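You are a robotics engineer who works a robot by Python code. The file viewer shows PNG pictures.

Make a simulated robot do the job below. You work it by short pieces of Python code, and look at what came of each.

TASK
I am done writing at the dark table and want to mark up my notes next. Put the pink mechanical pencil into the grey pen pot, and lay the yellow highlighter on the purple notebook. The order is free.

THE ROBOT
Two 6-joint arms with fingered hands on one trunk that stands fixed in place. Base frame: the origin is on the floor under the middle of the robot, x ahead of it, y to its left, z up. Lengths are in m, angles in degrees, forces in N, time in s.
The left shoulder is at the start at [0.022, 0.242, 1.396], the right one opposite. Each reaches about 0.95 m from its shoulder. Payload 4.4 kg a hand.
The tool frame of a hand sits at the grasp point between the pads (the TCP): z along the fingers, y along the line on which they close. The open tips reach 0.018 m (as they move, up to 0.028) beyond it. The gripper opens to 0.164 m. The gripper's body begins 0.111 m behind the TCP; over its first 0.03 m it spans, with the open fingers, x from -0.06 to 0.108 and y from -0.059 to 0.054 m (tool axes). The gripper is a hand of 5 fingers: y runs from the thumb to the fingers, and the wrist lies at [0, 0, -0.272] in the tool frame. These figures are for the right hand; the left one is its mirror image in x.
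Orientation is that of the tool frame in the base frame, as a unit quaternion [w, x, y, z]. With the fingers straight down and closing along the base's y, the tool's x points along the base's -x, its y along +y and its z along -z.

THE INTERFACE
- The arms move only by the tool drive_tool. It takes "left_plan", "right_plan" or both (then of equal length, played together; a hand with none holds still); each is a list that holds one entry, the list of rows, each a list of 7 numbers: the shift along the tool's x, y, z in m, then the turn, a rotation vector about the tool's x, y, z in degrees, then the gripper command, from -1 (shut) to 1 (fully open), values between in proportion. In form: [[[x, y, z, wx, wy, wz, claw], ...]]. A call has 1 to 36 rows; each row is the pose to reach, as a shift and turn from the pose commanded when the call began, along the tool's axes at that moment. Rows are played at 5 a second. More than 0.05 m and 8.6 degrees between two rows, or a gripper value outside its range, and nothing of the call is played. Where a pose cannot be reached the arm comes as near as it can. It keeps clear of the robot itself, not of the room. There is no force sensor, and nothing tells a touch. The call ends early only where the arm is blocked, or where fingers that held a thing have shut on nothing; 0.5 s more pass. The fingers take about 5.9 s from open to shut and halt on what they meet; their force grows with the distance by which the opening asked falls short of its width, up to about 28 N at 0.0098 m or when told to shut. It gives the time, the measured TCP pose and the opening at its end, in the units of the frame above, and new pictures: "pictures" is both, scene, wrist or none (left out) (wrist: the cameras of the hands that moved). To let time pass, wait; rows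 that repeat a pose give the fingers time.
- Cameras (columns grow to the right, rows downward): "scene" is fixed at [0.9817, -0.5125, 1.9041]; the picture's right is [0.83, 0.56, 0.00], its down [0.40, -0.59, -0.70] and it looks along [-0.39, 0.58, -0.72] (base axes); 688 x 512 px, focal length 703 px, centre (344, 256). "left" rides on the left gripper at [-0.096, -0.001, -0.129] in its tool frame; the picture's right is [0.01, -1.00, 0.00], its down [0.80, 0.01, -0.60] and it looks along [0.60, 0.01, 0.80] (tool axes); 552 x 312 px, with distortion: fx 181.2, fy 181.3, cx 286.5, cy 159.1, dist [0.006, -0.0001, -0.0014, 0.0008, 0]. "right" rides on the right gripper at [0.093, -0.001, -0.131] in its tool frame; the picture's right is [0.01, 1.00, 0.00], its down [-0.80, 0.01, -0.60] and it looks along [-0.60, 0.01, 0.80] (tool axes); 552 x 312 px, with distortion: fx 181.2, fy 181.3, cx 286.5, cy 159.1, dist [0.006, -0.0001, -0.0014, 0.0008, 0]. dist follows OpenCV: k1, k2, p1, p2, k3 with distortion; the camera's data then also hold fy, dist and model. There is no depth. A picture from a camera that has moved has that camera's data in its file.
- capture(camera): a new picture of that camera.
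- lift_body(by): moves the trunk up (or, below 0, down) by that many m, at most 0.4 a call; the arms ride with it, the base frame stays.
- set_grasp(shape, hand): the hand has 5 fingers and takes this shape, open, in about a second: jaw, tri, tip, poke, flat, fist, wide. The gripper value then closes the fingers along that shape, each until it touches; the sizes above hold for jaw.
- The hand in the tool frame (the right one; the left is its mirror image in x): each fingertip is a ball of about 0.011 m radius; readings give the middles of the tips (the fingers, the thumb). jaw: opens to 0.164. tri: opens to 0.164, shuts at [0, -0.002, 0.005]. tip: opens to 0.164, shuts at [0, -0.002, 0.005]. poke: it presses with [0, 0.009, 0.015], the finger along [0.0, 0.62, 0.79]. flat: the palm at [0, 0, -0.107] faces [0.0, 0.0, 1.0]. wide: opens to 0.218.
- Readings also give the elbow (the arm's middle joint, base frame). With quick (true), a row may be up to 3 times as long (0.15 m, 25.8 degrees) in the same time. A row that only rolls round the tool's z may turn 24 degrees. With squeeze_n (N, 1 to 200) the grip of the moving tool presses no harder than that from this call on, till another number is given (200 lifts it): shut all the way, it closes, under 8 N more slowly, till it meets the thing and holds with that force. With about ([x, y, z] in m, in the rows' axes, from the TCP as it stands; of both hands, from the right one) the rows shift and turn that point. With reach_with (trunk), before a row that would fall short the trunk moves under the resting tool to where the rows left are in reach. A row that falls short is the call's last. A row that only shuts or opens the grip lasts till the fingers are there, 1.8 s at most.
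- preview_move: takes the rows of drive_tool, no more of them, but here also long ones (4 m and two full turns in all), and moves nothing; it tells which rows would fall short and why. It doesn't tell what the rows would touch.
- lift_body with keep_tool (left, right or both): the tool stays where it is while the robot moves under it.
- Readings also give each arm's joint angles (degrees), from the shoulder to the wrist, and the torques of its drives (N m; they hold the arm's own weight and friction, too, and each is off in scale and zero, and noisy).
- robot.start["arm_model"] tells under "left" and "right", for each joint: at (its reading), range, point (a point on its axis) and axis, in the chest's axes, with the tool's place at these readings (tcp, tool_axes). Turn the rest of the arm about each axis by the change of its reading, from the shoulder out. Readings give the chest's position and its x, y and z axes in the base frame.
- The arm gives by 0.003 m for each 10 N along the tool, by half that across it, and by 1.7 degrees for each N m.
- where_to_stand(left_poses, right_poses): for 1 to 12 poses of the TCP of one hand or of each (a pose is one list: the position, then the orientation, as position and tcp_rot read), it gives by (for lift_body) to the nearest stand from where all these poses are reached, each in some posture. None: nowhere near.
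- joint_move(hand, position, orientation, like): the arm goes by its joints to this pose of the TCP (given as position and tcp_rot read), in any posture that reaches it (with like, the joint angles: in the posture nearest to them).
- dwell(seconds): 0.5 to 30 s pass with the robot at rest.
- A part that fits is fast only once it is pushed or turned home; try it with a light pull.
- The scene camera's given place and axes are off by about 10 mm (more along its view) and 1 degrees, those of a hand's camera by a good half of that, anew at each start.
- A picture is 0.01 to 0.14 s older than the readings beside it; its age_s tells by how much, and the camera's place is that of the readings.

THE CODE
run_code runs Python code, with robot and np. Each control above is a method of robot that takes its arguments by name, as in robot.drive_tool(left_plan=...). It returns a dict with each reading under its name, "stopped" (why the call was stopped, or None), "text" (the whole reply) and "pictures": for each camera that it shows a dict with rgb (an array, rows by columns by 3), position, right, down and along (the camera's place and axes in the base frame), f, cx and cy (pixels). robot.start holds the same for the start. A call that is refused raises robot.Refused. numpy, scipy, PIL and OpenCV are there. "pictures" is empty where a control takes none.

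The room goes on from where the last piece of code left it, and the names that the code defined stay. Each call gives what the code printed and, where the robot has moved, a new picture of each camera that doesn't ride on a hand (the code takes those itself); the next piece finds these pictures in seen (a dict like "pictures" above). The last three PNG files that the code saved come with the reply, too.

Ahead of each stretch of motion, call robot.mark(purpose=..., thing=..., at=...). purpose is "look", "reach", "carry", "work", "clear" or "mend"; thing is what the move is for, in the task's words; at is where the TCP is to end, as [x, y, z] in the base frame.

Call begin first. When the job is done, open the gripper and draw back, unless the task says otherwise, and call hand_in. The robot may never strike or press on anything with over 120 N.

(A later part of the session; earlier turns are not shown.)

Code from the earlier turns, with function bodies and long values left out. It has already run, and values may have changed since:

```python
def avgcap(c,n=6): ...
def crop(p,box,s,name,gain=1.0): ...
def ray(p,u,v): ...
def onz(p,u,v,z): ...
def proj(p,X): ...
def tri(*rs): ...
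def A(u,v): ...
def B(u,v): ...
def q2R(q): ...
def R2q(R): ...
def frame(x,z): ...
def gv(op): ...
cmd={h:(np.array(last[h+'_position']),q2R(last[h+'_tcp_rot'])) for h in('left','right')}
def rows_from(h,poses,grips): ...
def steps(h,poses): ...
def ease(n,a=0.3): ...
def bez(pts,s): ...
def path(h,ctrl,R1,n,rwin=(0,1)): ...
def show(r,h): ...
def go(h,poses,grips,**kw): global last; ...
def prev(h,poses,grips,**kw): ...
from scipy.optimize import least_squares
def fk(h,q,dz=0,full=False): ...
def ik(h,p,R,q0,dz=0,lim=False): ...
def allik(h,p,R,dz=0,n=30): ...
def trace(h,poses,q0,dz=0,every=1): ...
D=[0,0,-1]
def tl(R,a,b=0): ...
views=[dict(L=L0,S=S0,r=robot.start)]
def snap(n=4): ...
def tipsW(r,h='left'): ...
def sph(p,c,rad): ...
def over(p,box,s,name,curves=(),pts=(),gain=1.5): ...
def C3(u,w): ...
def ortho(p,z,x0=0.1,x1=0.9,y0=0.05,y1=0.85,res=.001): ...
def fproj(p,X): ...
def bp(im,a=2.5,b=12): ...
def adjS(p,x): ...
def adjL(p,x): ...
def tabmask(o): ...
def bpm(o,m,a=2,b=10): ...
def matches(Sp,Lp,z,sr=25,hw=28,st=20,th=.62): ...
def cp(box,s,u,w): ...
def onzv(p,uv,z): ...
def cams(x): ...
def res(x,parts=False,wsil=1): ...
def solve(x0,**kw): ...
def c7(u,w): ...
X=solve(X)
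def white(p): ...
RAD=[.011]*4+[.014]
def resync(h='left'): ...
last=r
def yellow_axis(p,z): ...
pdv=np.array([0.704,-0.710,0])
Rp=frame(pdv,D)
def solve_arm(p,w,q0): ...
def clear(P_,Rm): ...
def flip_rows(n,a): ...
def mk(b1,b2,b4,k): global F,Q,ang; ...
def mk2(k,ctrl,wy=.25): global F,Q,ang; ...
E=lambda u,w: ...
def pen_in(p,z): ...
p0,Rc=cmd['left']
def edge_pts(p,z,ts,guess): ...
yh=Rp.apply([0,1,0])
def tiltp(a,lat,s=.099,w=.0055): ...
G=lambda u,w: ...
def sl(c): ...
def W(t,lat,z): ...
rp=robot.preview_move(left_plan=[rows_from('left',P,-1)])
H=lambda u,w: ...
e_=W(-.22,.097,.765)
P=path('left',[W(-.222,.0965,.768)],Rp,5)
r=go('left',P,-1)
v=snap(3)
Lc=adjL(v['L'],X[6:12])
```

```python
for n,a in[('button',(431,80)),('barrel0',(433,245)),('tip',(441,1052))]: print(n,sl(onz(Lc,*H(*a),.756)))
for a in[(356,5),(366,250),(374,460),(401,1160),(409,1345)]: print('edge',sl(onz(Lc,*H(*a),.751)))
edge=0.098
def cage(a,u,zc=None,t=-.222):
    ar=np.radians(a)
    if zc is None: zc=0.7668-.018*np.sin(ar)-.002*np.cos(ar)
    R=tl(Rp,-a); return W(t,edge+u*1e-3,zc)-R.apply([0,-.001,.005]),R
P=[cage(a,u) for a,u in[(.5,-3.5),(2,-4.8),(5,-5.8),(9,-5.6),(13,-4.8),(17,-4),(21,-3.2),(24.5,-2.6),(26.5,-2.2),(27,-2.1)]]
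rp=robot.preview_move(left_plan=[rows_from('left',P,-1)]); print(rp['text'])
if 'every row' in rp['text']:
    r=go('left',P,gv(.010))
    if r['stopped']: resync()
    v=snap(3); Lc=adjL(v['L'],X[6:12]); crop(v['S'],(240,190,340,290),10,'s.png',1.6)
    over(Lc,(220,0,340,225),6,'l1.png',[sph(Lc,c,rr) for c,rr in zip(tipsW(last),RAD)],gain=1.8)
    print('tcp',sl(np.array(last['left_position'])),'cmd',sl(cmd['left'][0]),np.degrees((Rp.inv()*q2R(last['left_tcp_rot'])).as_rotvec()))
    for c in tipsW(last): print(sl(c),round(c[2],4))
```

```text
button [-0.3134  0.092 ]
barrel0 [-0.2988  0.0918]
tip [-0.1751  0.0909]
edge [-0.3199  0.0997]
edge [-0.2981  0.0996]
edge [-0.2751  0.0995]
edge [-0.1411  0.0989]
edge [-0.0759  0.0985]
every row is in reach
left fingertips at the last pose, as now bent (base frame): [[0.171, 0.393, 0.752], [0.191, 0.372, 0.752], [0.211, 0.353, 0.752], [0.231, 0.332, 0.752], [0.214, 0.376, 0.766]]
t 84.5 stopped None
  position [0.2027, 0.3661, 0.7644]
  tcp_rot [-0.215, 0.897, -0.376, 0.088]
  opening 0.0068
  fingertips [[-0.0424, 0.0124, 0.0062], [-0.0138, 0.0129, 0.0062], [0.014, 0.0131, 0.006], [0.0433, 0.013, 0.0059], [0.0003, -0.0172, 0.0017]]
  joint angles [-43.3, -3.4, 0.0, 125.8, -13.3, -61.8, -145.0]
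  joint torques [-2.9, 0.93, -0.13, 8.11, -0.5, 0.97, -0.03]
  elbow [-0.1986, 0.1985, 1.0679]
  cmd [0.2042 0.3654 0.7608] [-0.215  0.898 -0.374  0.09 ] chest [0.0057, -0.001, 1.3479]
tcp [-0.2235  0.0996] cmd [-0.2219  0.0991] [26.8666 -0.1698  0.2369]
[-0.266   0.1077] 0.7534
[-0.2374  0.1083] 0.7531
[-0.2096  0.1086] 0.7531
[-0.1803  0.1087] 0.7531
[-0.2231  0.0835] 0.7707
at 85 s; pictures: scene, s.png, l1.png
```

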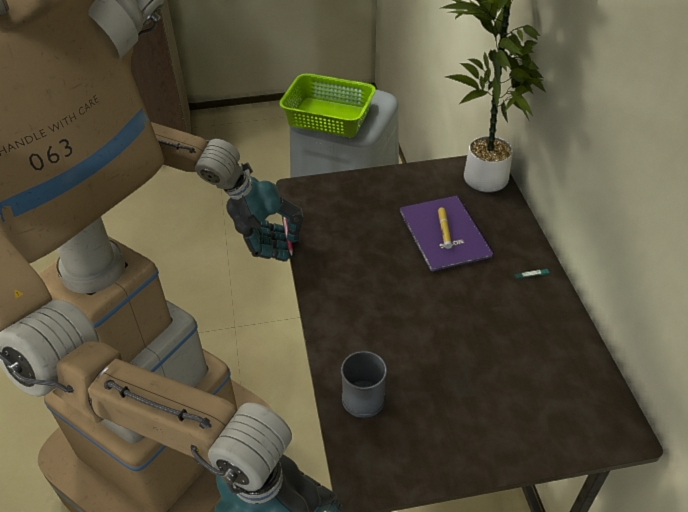

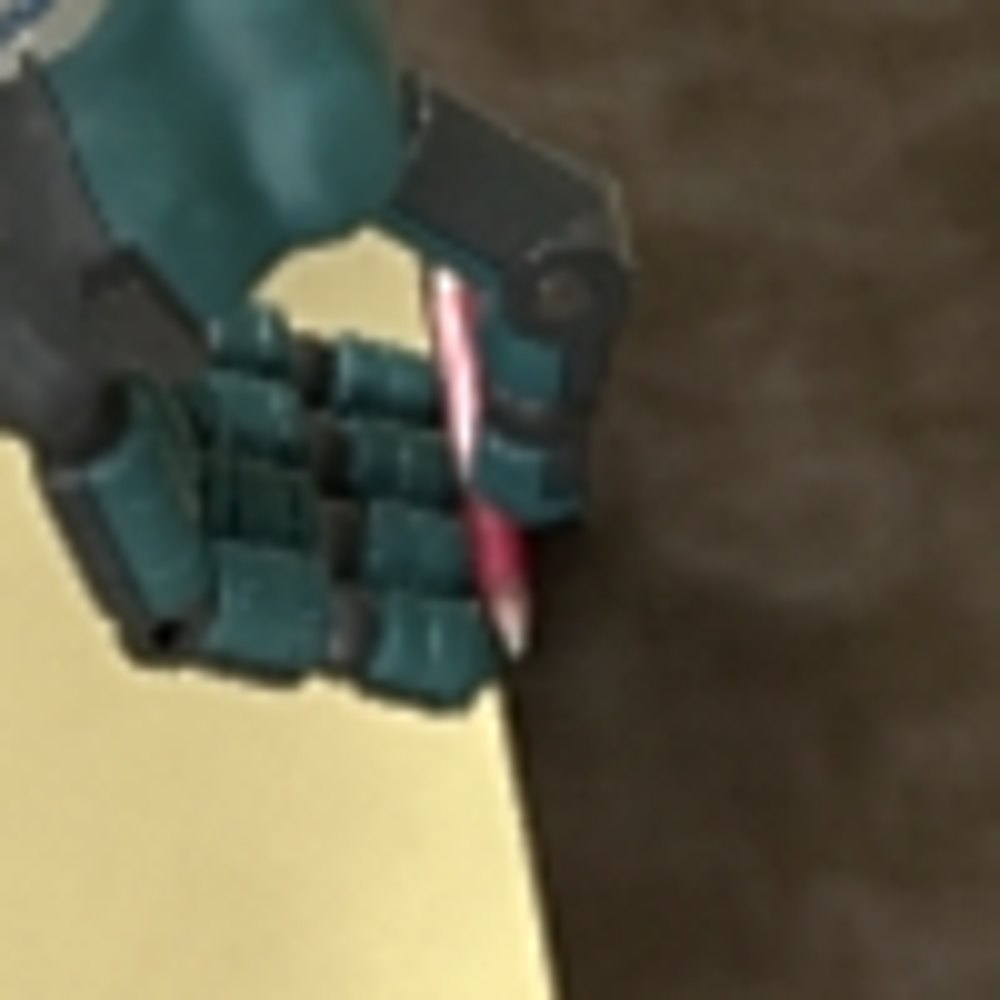

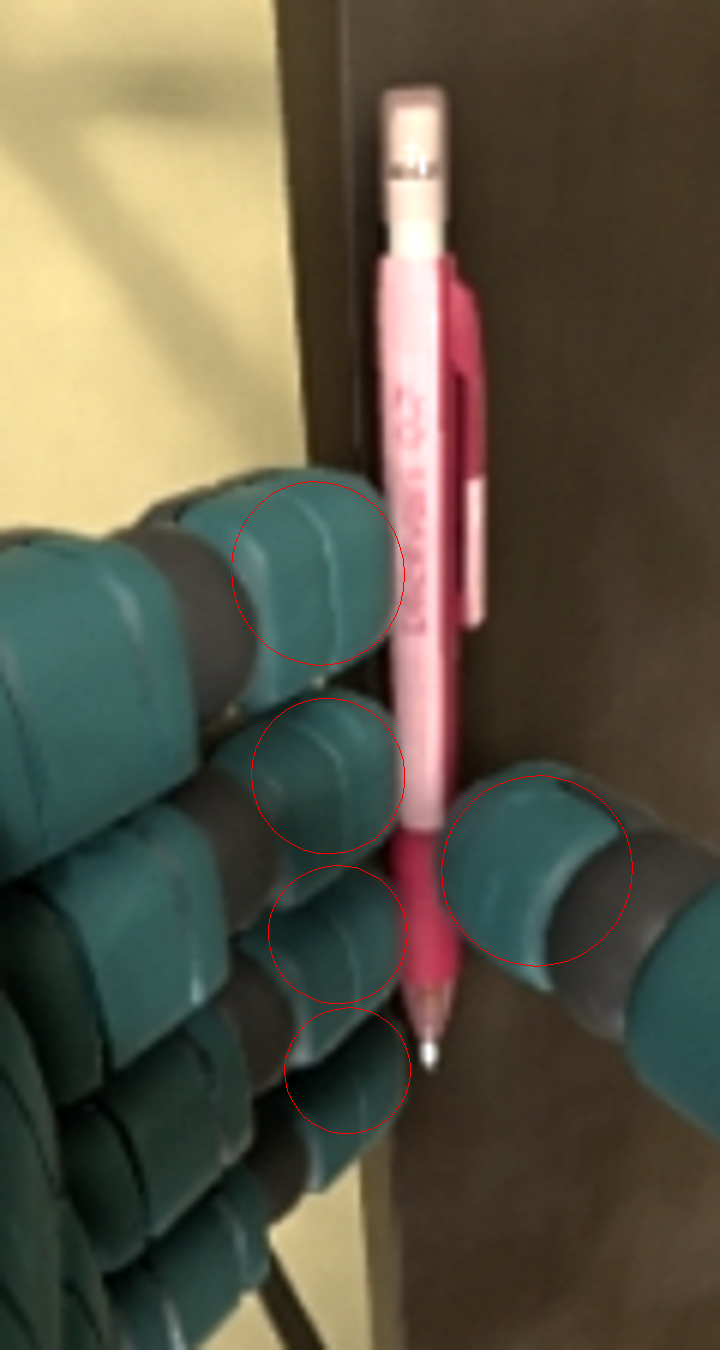

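```python
def toolcam(vv):
    L=adjL(vv['L'],X[6:12]); R=q2R(vv['r']['left_tcp_rot']).inv(); q=dict(L); q['position']=R.apply(L['position']-np.array(vv['r']['left_position']))
    for k in('right','down','along'): q[k]=R.apply(L[k])
    return q
TC=toolcam(views[-1]); print(TC['position'],TC['along'])
sv_={'b0':0.0168,'clip':0.0565,'g0':0.0895,'g1':0.1185,'tip':0.140}
def fitpen(obs):
    def f(x):
        return np.concatenate([(fproj(TC,np.array([sv_[k]-x[0],x[1]+x[3]*(sv_[k]-x[0]),x[2]]))[0]-uv)*([0,1] if k=='clip' else [1,1]) for k,uv in obs.items()])
    s=least_squares(f,[.09,0,.01,0]); return s.x,np.round(s.fun,1)
print('drag',fitpen({'b0':H(434,240),'clip':H(486,602),'g0':H(438,808),'g1':H(438,962),'tip':H(433,1058)}))
print('edge',fitpen({'b0':H(433,240),'clip':H(486,607),'g1':H(442,957),'tip':H(441,1054)}))
print('now',fitpen({'b0':H(417,256),'clip':H(474,626),'g0':H(425,828),'g1':H(427,982),'tip':H(430,1076)}))
print('edge line',[sl(onz(Lc,*H(*a),.751)) for a in[(343,50),(356,420),(398,1180),(404,1340)]],'pencil',[sl(onz(Lc,*H(*a),.756)) for a in[(417,256),(430,1076)]])
```

```text
[-0.0871  0.0027 -0.1345] [0.6021 0.0015 0.7984]
drag (array([ 0.0941, -0.0027,  0.0117,  0.0003]), array([ 0.1,  0.3, -0. , -1. , -0.4,  0.7, -0.3,  0.1,  0.5, -0.1]))
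edge (array([ 0.0938, -0.0033,  0.0124, -0.0098]), array([ 0. ,  0.8, -0. , -1.7, -0.2,  0.8,  0.2,  0.3]))
now (array([ 0.0927, -0.001 ,  0.0079, -0.0055]), array([-0. ,  0.6, -0. , -1.6,  0.1,  0.7,  0.1,  0.2, -0.1,  0.2]))
edge line [array([-0.3174,  0.0998]), array([-0.2829,  0.1003]), array([-0.1444,  0.0988]), array([-0.0901,  0.099 ])] pencil [array([-0.2996,  0.0942]), array([-0.1746,  0.0939])]
at 85 s; pictures: none, as the robot has not moved
```

```python
P=[cage(a,u) for a,u in[(27.5,-1.6),(28.2,-.9),(28.8,-.3),(29,0)]]
rp=robot.preview_move(left_plan=[rows_from('left',P,-1)]); print(rp['text'])
if 'every row' in rp['text']:
    r=go('left',P,gv(.0135))
    if r['stopped']: resync()
    v=snap(3); Lc=adjL(v['L'],X[6:12]); crop(v['S'],(240,190,340,290),10,'s.png',1.6)
    over(Lc,(220,0,340,225),6,'l1.png',[sph(Lc,c,rr) for c,rr in zip(tipsW(last),RAD)],gain=1.8)
    print('tcp',sl(np.array(last['left_position'])),'cmd',sl(cmd['left'][0]),np.degrees((Rp.inv()*q2R(last['left_tcp_rot'])).as_rotvec()))
    for c in tipsW(last): print(sl(c),round(c[2],4))
```

```text
every row is in reach
left fingertips at the last pose, as now bent (base frame): [[0.166, 0.389, 0.749], [0.187, 0.368, 0.749], [0.206, 0.348, 0.749], [0.227, 0.328, 0.749], [0.214, 0.375, 0.767]]
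t 85.5 stopped None
  position [0.2021, 0.3653, 0.7608]
  tcp_rot [-0.231, 0.893, -0.375, 0.095]
  opening 0.0146
  fingertips [[-0.0426, 0.0185, 0.0055], [-0.0143, 0.0177, 0.006], [0.0139, 0.0178, 0.0063], [0.0426, 0.0192, 0.0065], [0.0002, -0.0226, 0.0035]]
  joint angles [-44.7, -5.8, 0.0, 124.9, -15.6, -57.4, -145.7]
  joint torques [-3.97, -0.15, -0.16, 8.89, -0.38, 0.7, 0.01]
  elbow [-0.2013, 0.1828, 1.0729]
  cmd [0.2026 0.3638 0.7602] [-0.231  0.894 -0.372  0.096] chest [0.007, 0.0002, 1.3493]
tcp [-0.2233  0.1006] cmd [-0.2219  0.1013] [28.921  -0.1345  0.3084]
[-0.266   0.1139] 0.7472
[-0.2377  0.1131] 0.747
[-0.2096  0.1132] 0.7466
[-0.1809  0.1144] 0.7457
[-0.223   0.0791] 0.7687
at 86 s; pictures: scene, s.png, l1.png
```

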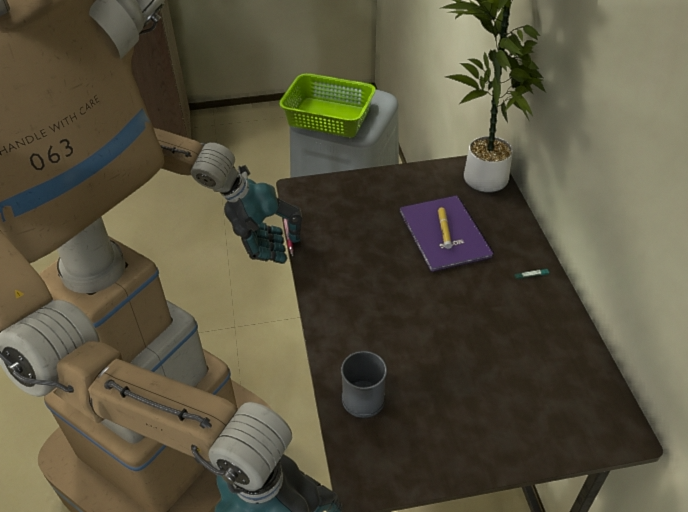

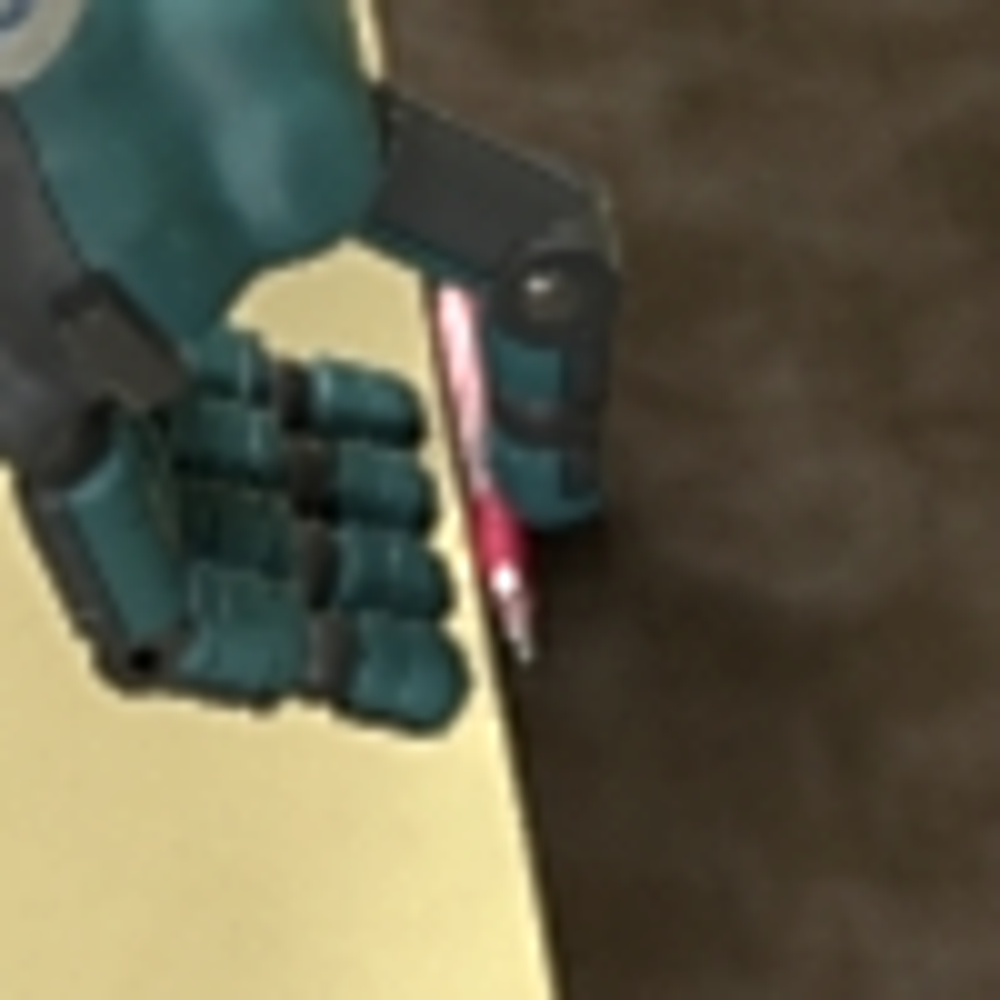

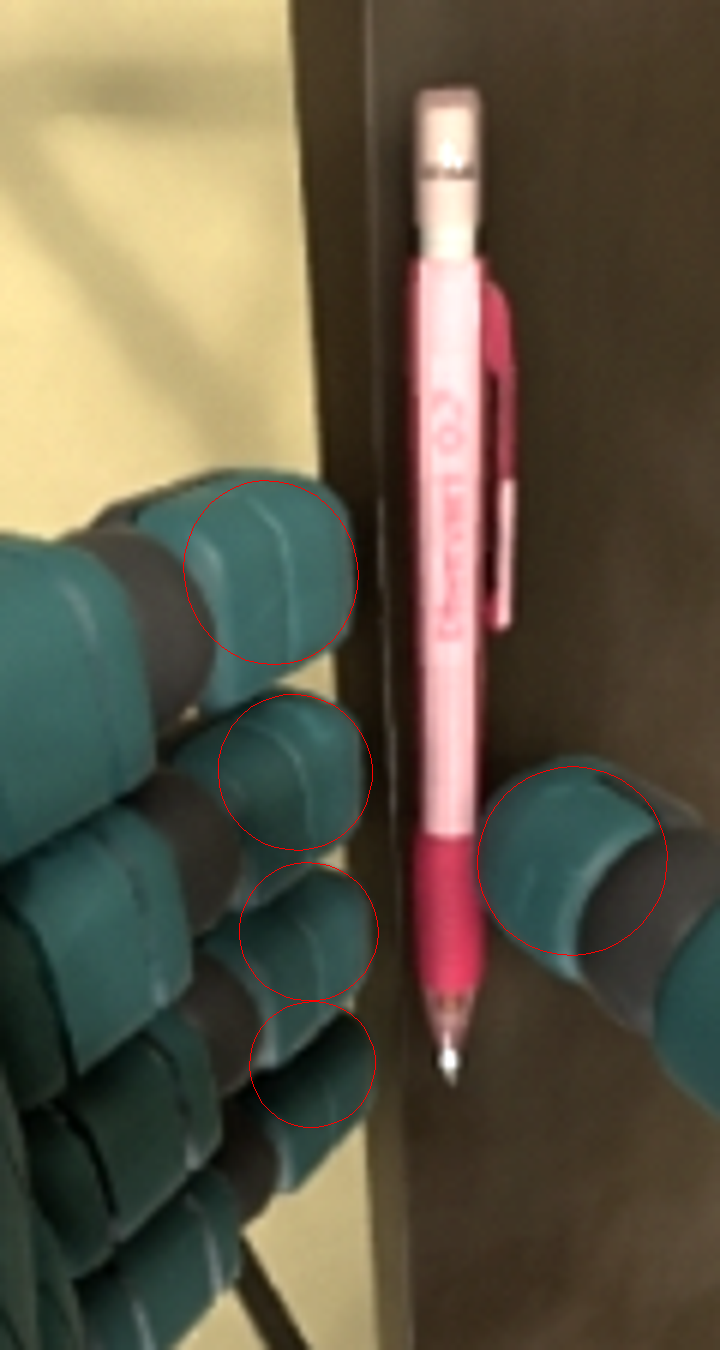

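```python
fx,fe=fitpen({'b0':H(447,259),'clip':H(500,631),'g0':H(449,835),'g1':H(449,990),'tip':H(450,1085)}); print(fx,fe)
if .004<fx[2]<.009:
    pp=(cmd['left'][0]+yh*.0007+[0,0,.0005],cmd['left'][1])
    r=go('left',[pp]*4,-1)
    if r['stopped']: resync()
    v=snap(3); Lc=adjL(v['L'],X[6:12]); crop(v['S'],(240,190,340,290),10,'s.png',1.6)
    over(Lc,(220,0,340,225),6,'l1.png',[sph(Lc,c,rr) for c,rr in zip(tipsW(last),RAD)],gain=1.8)
    print('tcp',sl(np.array(last['left_position'])),'cmd',sl(cmd['left'][0]),np.degrees((Rp.inv()*q2R(last['left_tcp_rot'])).as_rotvec()))
    for c in tipsW(last): print(sl(c),round(c[2],4))
```

```text
[ 0.0926 -0.0045  0.0058 -0.0084] [-0.   0.5 -0.  -1.5 -0.   0.8  0.1  0.2 -0.   0.1]
t 87.4 stopped None
  position [0.202, 0.3631, 0.7623]
  tcp_rot [-0.231, 0.894, -0.373, 0.095]
  opening 0.0074
  fingertips [[-0.0427, 0.0109, 0.0057], [-0.0137, 0.0105, 0.0058], [0.0135, 0.0108, 0.0064], [0.043, 0.0114, 0.0061], [-0.0006, -0.0193, 0.0014]]
  joint angles [-44.7, -6.0, 0.0, 125.1, -15.5, -57.7, -145.9]
  joint torques [-2.08, 0.5, -0.11, 10.92, -0.82, 1.47, 0.03]
  elbow [-0.2001, 0.1819, 1.0735]
  cmd [0.2021 0.3633 0.7607] [-0.231  0.894 -0.372  0.096] chest [0.0068, 0.0003, 1.3493]
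tcp [-0.2219  0.1022] cmd [-0.2219  0.102 ] [28.9166 -0.1344  0.0501]
[-0.2646  0.109 ] 0.7521
[-0.2356  0.1086] 0.7522
[-0.2084  0.1086] 0.7514
[-0.1789  0.1092] 0.7513
[-0.2224  0.0846] 0.7704
at 87 s; pictures: scene, s.png, l1.png
```

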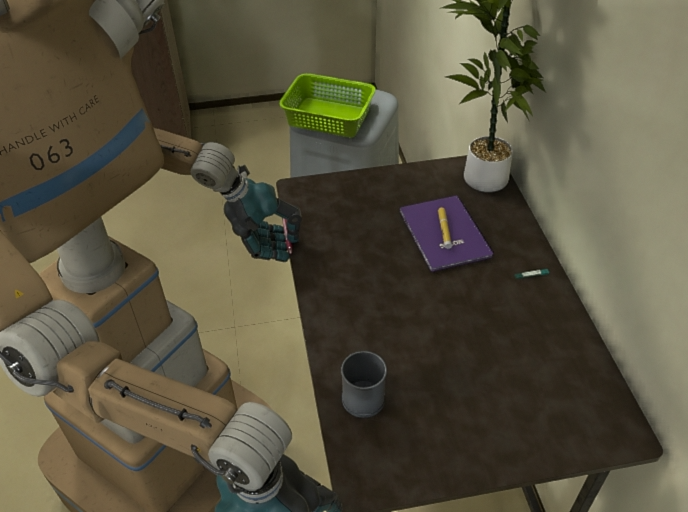

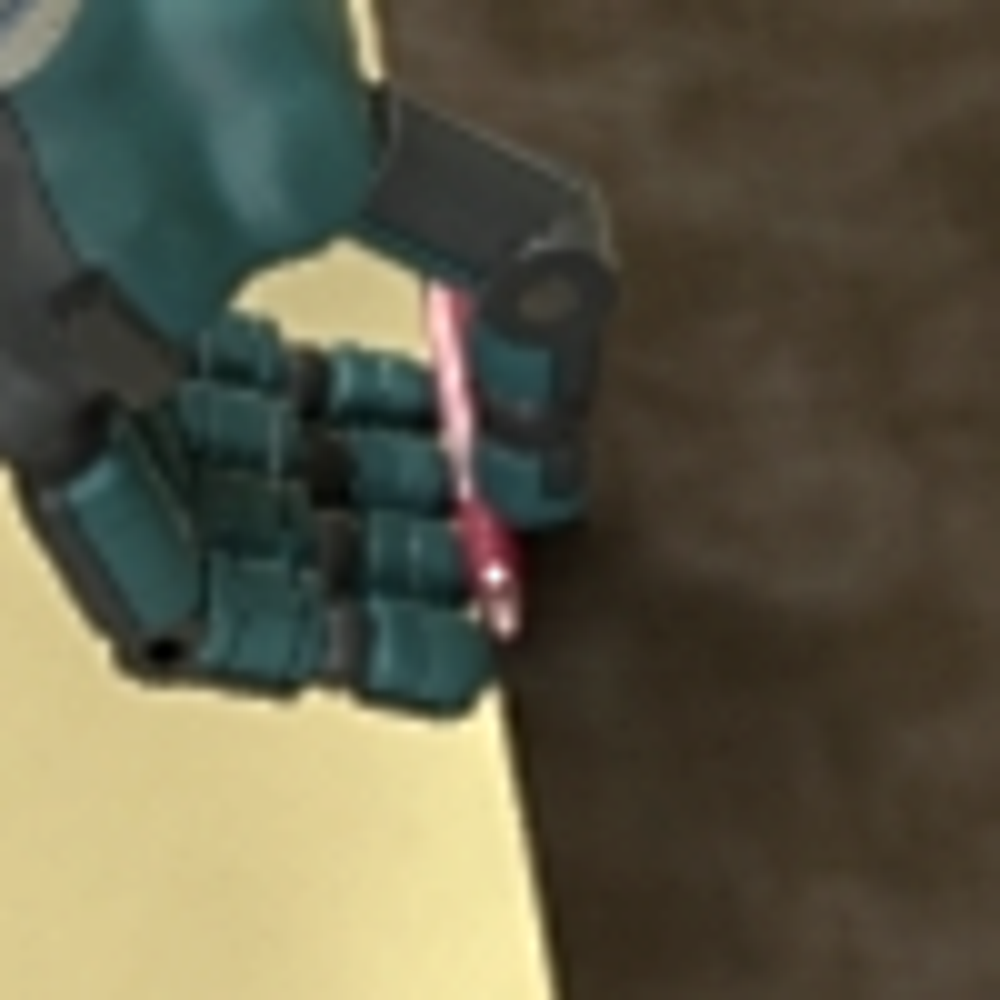

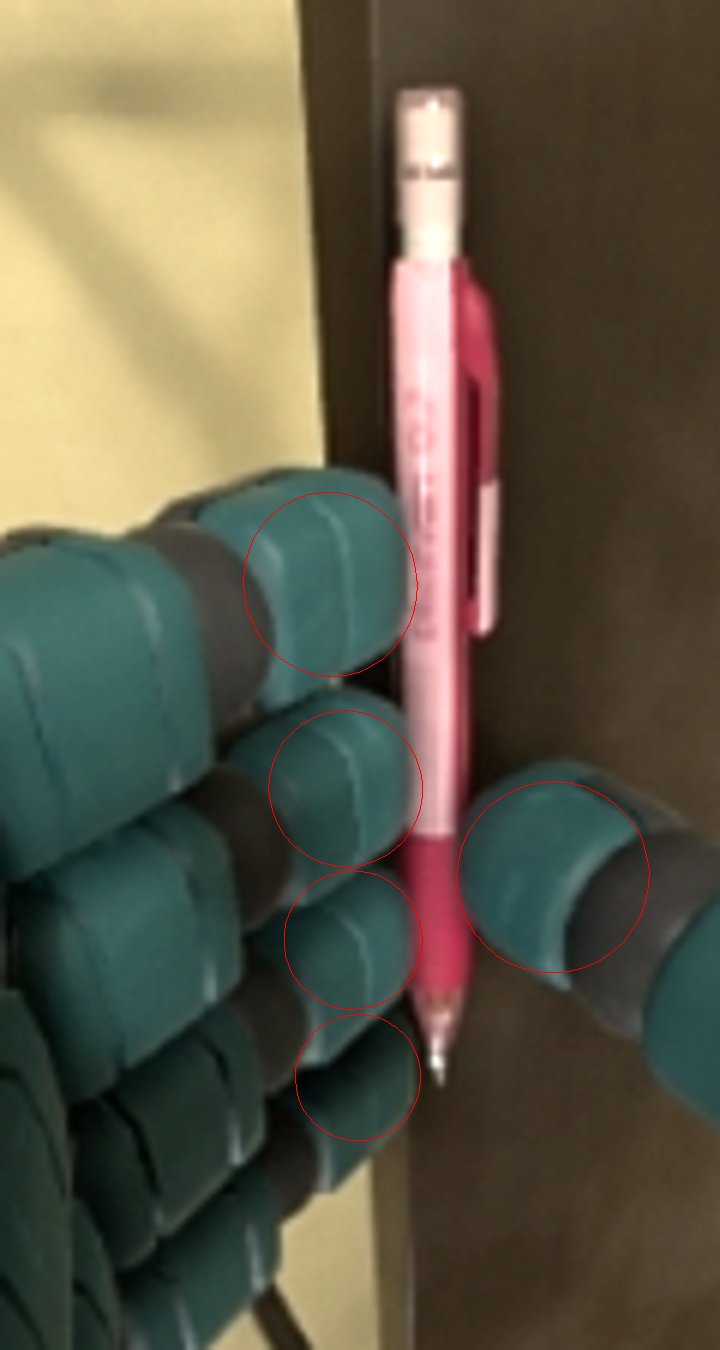

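```python
robot.mark(purpose='carry',thing='pink mechanical pencil',at=[0.59,0.107,0.915])
p0,R0c=cmd['left']
P=path('left',[p0+[0,0,.022]+yh*.001,p0+[0,0,.032],p0+[0,0,.036]-yh*.045+pdv*.015],tl(Rp,-20),10,rwin=(.4,1))
r=go('left',P,-1)
if r['stopped']: resync()
v=snap(3); crop(v['S'],(240,170,360,290),8,'s.png',1.6); crop(v['L'],(220,0,340,225),6,'l1.png',1.8)
```

```text
t 90.2 stopped stopped in row 10 (left hand): the held thing left the tool; the commanded pose is now the measured one
  position [0.2457, 0.3857, 0.797]
  tcp_rot [-0.162, 0.909, -0.38, 0.066]
  opening 0.0
  fingertips [[-0.0428, 0.0071, 0.0066], [-0.0139, 0.0071, 0.0069], [0.0139, 0.0073, 0.0069], [0.0437, 0.0064, 0.0072], [-0.0006, -0.013, 0.0029]]
  joint angles [-32.2, 12.2, 0.0, 128.9, -0.9, -82.2, -136.3]
  joint torques [-0.2, 3.29, -0.11, 9.49, -0.6, 0.67, 0.01]
  elbow [-0.1518, 0.3043, 1.0425]
  cmd [0.2446 0.3843 0.7967] [-0.16   0.909 -0.379  0.067] chest [0.0064, 0.0015, 1.3488]
at 90 s; pictures: scene, s.png, l1.png
```

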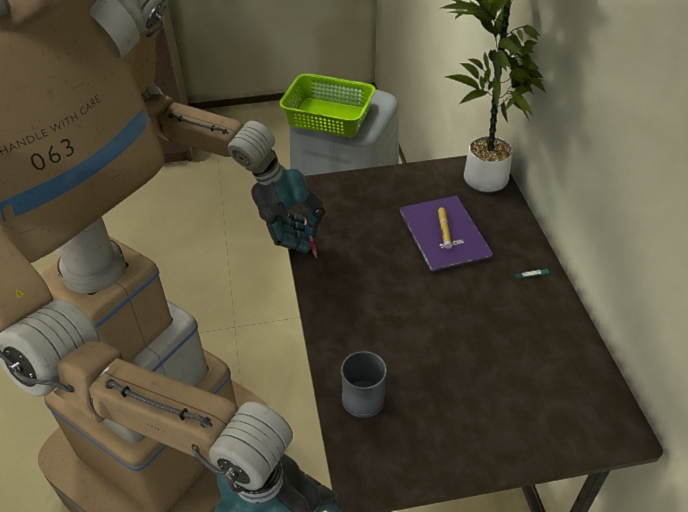

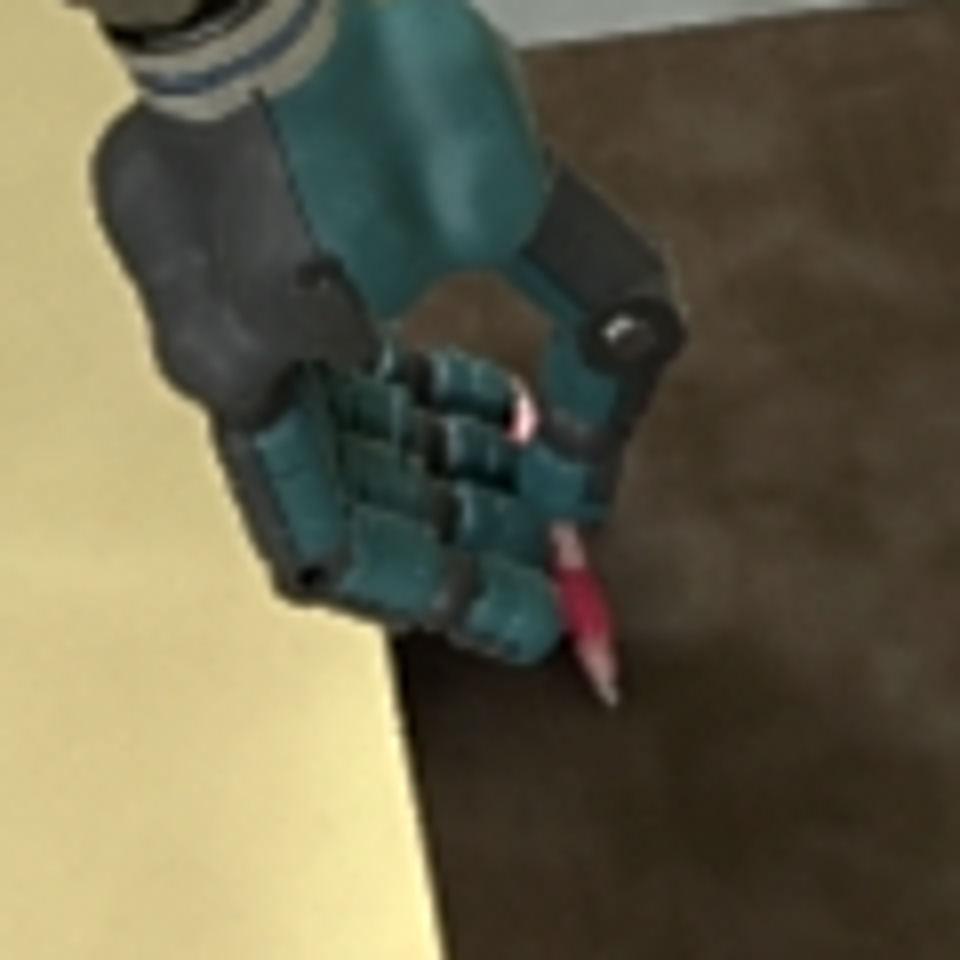

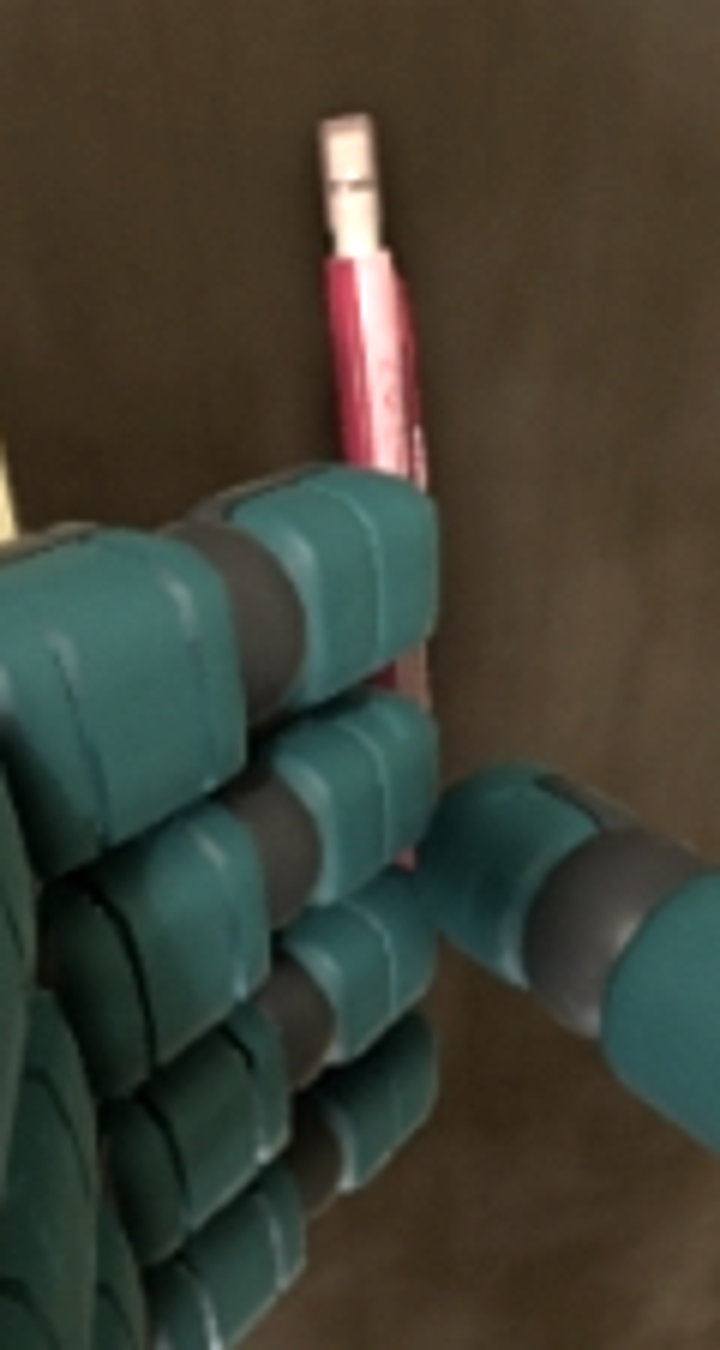

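```python
v=snap(3); Lc=adjL(v['L'],X[6:12]); Sg=adjS(v['S'],X[:6])
pa=onz(Lc,*H(346,118),.756); pb0=onz(Lc,*H(359,255),.756); pc=onz(Lc,*H(377,460),.756)
ptip=onz(Sg,*cp((240,170),8,615,708),.756); pg0=onz(Sg,*cp((240,170),8,573,568),.756)
print(sl(pa),sl(pb0),sl(pc),'scene',sl(pg0),sl(ptip))
# the same scene measure where the place was known from the hand camera
print('check',sl(onz(Sg,*cp((240,190),10,527,662),.756)), sl(onz(adjL(views[-4]['L'],X[6:12]),*H(450,1085),.756)),views[-4]['r']['time_s'])
crop(v['L'],(220,0,340,225),6,'l1.png',1.8)
print('tcp',sl(cmd['left'][0]),cmd['left'][0])
```

```text
[-0.2961  0.0484] [-0.2815  0.0474] [-0.2556  0.0458] scene [-0.2139  0.0395] [-0.1561  0.0364]
check [-0.1738  0.0891] [-0.1734  0.0925] 85.5
tcp [-0.2071  0.0553] [0.2457 0.3857 0.797 ]
at 90 s; pictures: l1.png
```

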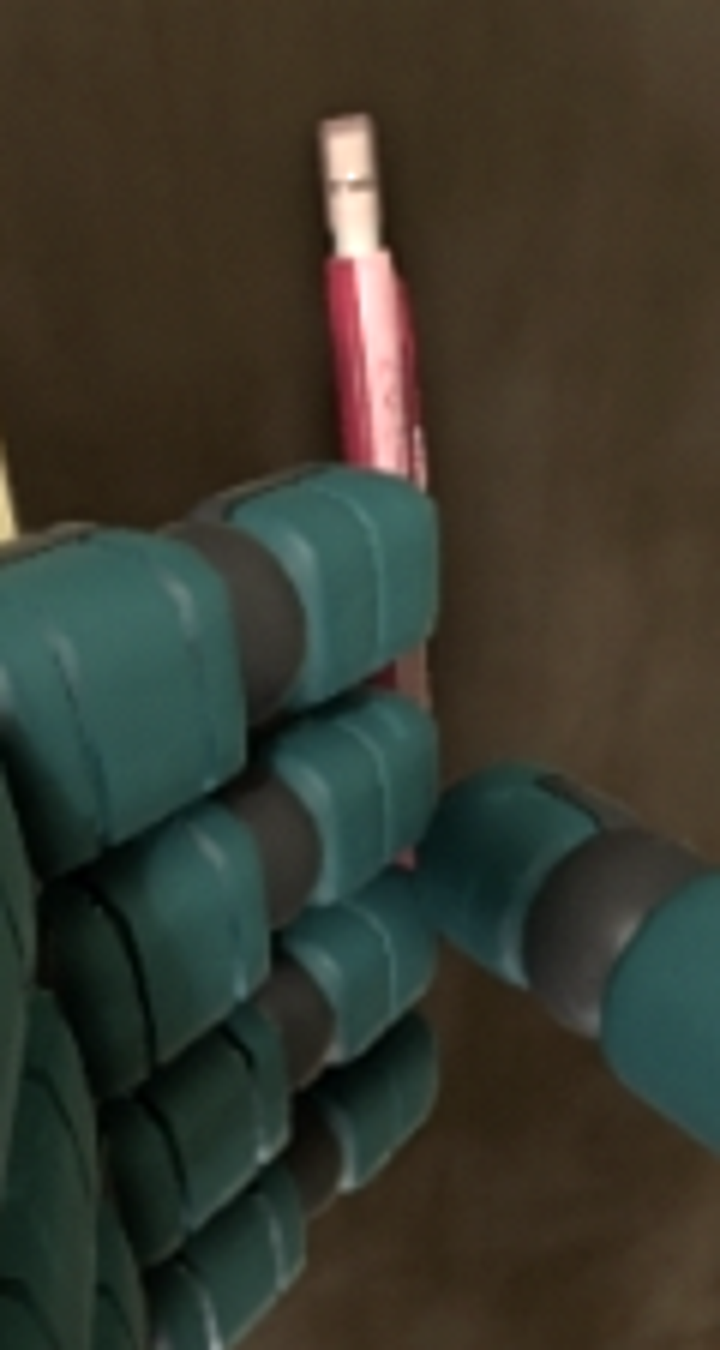

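```python
e_=W(-.222,.0985,.77); robot.mark(purpose='mend',thing='pink mechanical pencil',at=[float(x) for x in e_])
Ry=frame(pdv-yh*np.tan(np.radians(3.7)),D); g=W(-.2045,.0425,.7672)
P=path('left',[g+[0,0,.028],g+[0,0,.02],g],Ry,9,rwin=(0,.75)); P+=[P[-1]]*2
print(steps('left',P))
r=go('left',P,[gv(.016)]*9+[-1,-1])
if r['stopped']: resync()
p=robot.capture(camera='left')['pictures']['left']; crop(p,(220,0,340,225),6,'l0.png',1.8)
```

```text
(np.float64(0.006784565522823385), np.float64(4.33725707302076))
t 93.6 stopped None
  position [0.2593, 0.3931, 0.7696]
  tcp_rot [-0.001, 0.934, -0.357, 0.001]
  opening 0.0017
  fingertips [[-0.0425, 0.0084, 0.0056], [-0.0135, 0.0087, 0.0055], [0.0136, 0.0083, 0.0063], [0.0427, 0.0097, 0.0062], [-0.0002, -0.0171, 0.0029]]
  joint angles [-19.7, 29.6, 0.0, 115.4, 28.6, -92.7, -125.2]
  joint torques [1.65, 6.84, -0.13, 5.58, 0.65, -0.23, 0.08]
  elbow [-0.0733, 0.4123, 1.0486]
  cmd [0.2567 0.3928 0.7672] [ 0.     0.935 -0.355  0.   ] chest [0.0068, 0.0017, 1.3488]
at 94 s; pictures: scene, l0.png
```

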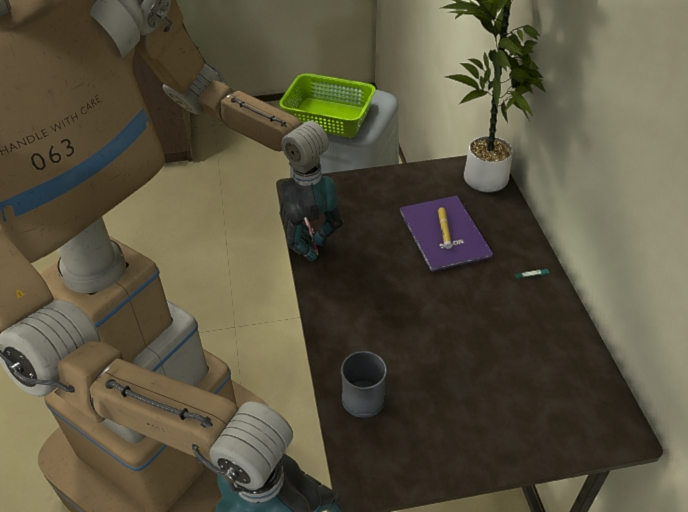

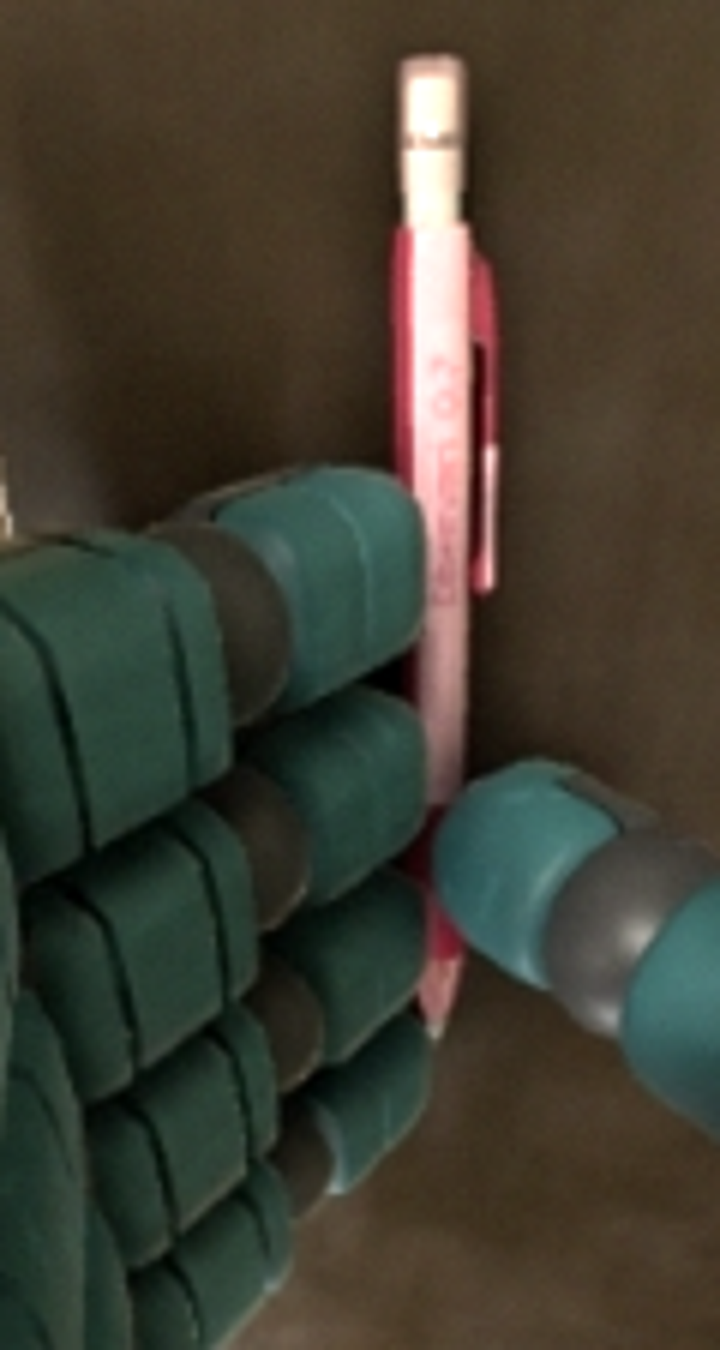

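```python
e_=W(-.245,.0985,.77); robot.mark(purpose='mend',thing='pink mechanical pencil',at=[float(x) for x in e_])
P=path('left',[W(-.215,.075,.7674),W(-.245,.0985,.7685)],Rp,9,rwin=(0,.7))
r=go('left',P,-1)
if r['stopped']: resync()
v=snap(3); Lc=adjL(v['L'],X[6:12])
over(Lc,(220,0,340,225),6,'l1.png',[sph(Lc,c,rr) for c,rr in zip(tipsW(last),RAD)],gain=1.8)
print('tcp',sl(np.array(last['left_position'])),'cmd',sl(cmd['left'][0]),np.degrees((Rp.inv()*q2R(last['left_tcp_rot'])).as_rotvec()))
```

```text
t 95.5 stopped None
  position [0.1909, 0.3809, 0.7711]
  tcp_rot [-0.001, 0.923, -0.384, 0.003]
  opening 0.0008
  fingertips [[-0.0425, 0.0084, 0.0056], [-0.0135, 0.0087, 0.0055], [0.0138, 0.0094, 0.0066], [0.0427, 0.0097, 0.0062], [-0.0002, -0.0171, 0.0029]]
  joint angles [-30.8, 29.0, 0.0, 122.8, 27.1, -88.7, -128.7]
  joint torques [-3.53, 6.09, -0.07, 5.49, 0.38, -0.77, 0.04]
  elbow [-0.1406, 0.4041, 1.0769]
  cmd [0.1884 0.3821 0.7685] [-0.     0.923 -0.385  0.   ] chest [0.0063, 0.0018, 1.3488]
tcp [-0.2423  0.0975] cmd [-0.2449  0.0985] [ 0.2381  0.2733 -0.0651]
at 96 s; pictures: scene, l1.png
```

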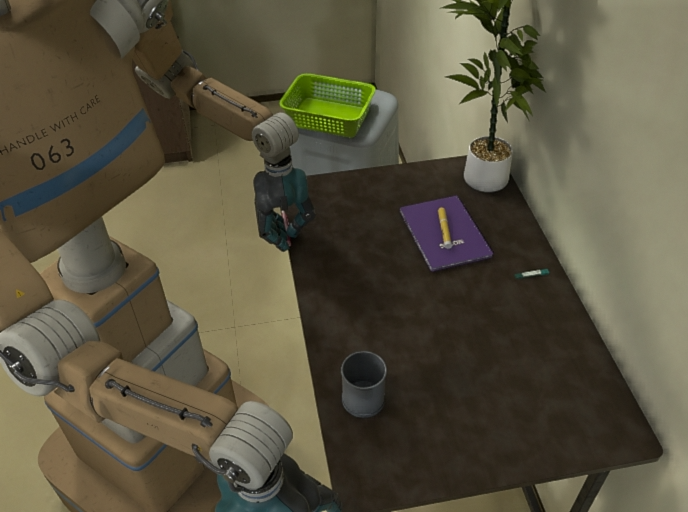

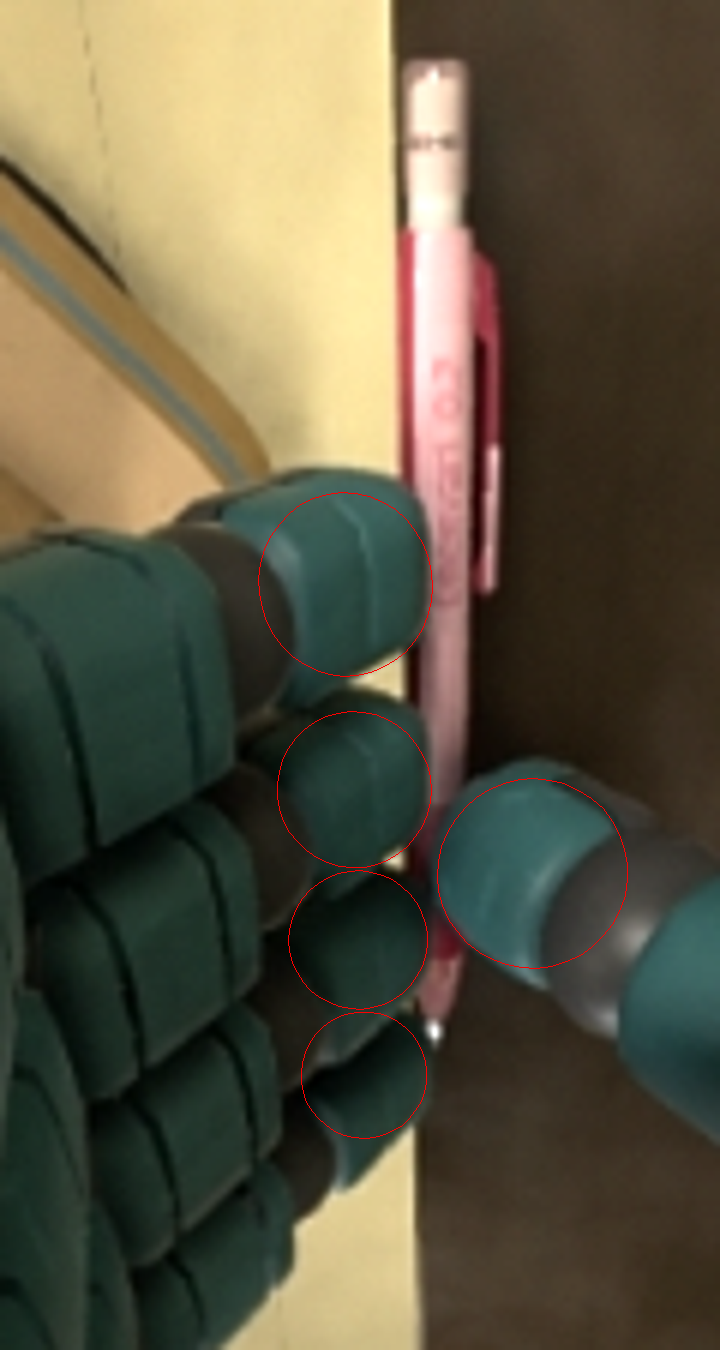

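```python
seq=[(.5,-2,.010),(2,-3.4,.010),(5,-4.4,.010),(9,-4.2,.010),(13.5,-3.4,.010),(18,-2.6,.0135),(22,-2,.0135),(26,-1.4,.0135),(29,-.8,.0135),(30.5,-.4,.0135),(31,-.3,.0135)]
P=[cage(a,u,t=-.2435) for a,u,_ in seq]
rp=robot.preview_move(left_plan=[rows_from('left',P,-1)]); print(rp['text'])
def look():
    global v,Lc
    v=snap(3); Lc=adjL(v['L'],X[6:12]); crop(v['S'],(240,180,340,280),10,'s.png',1.6)
    over(Lc,(220,0,340,225),6,'l1.png',[sph(Lc,c,rr) for c,rr in zip(tipsW(last),RAD)],gain=1.8)
    print('tcp',sl(np.array(last['left_position'])),'cmd',sl(cmd['left'][0]),np.degrees((Rp.inv()*q2R(last['left_tcp_rot'])).as_rotvec()))
    for c in tipsW(last): print(sl(c),round(c[2],4))
if 'every row' in rp['text']:
    r=go('left',P,[gv(o) for _,_,o in seq])
    if r['stopped']: resync()
    look()
```

```text
every row is in reach
left fingertips at the last pose, as now bent (base frame): [[0.153, 0.405, 0.749], [0.174, 0.384, 0.749], [0.194, 0.365, 0.749], [0.214, 0.344, 0.749], [0.198, 0.389, 0.765]]
t 98.1 stopped None
  position [0.1863, 0.3777, 0.7594]
  tcp_rot [-0.248, 0.889, -0.372, 0.103]
  opening 0.0127
  fingertips [[-0.0427, 0.0178, 0.0072], [-0.0142, 0.0179, 0.0073], [0.0134, 0.0172, 0.0071], [0.0431, 0.0177, 0.0068], [0.0001, -0.0224, 0.0046]]
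  joint angles [-47.7, -3.8, 0.0, 124.3, -15.6, -52.3, -143.4]
  joint torques [-4.55, 0.5, 0.08, 10.01, -0.58, 0.98, 0.05]
  elbow [-0.2192, 0.1943, 1.085]
  cmd [0.1876 0.3792 0.7596] [-0.247  0.889 -0.371  0.103] chest [0.0067, -0.0006, 1.3485]
tcp [-0.2433  0.1031] cmd [-0.2434  0.1011] [31.1416 -0.0366  0.1662]
[-0.286   0.1145] 0.7441
[-0.2575  0.1146] 0.7439
[-0.2299  0.1142] 0.7444
[-0.2002  0.1148] 0.7444
[-0.2431  0.0815] 0.767
at 98 s; pictures: scene, s.png, l1.png
```

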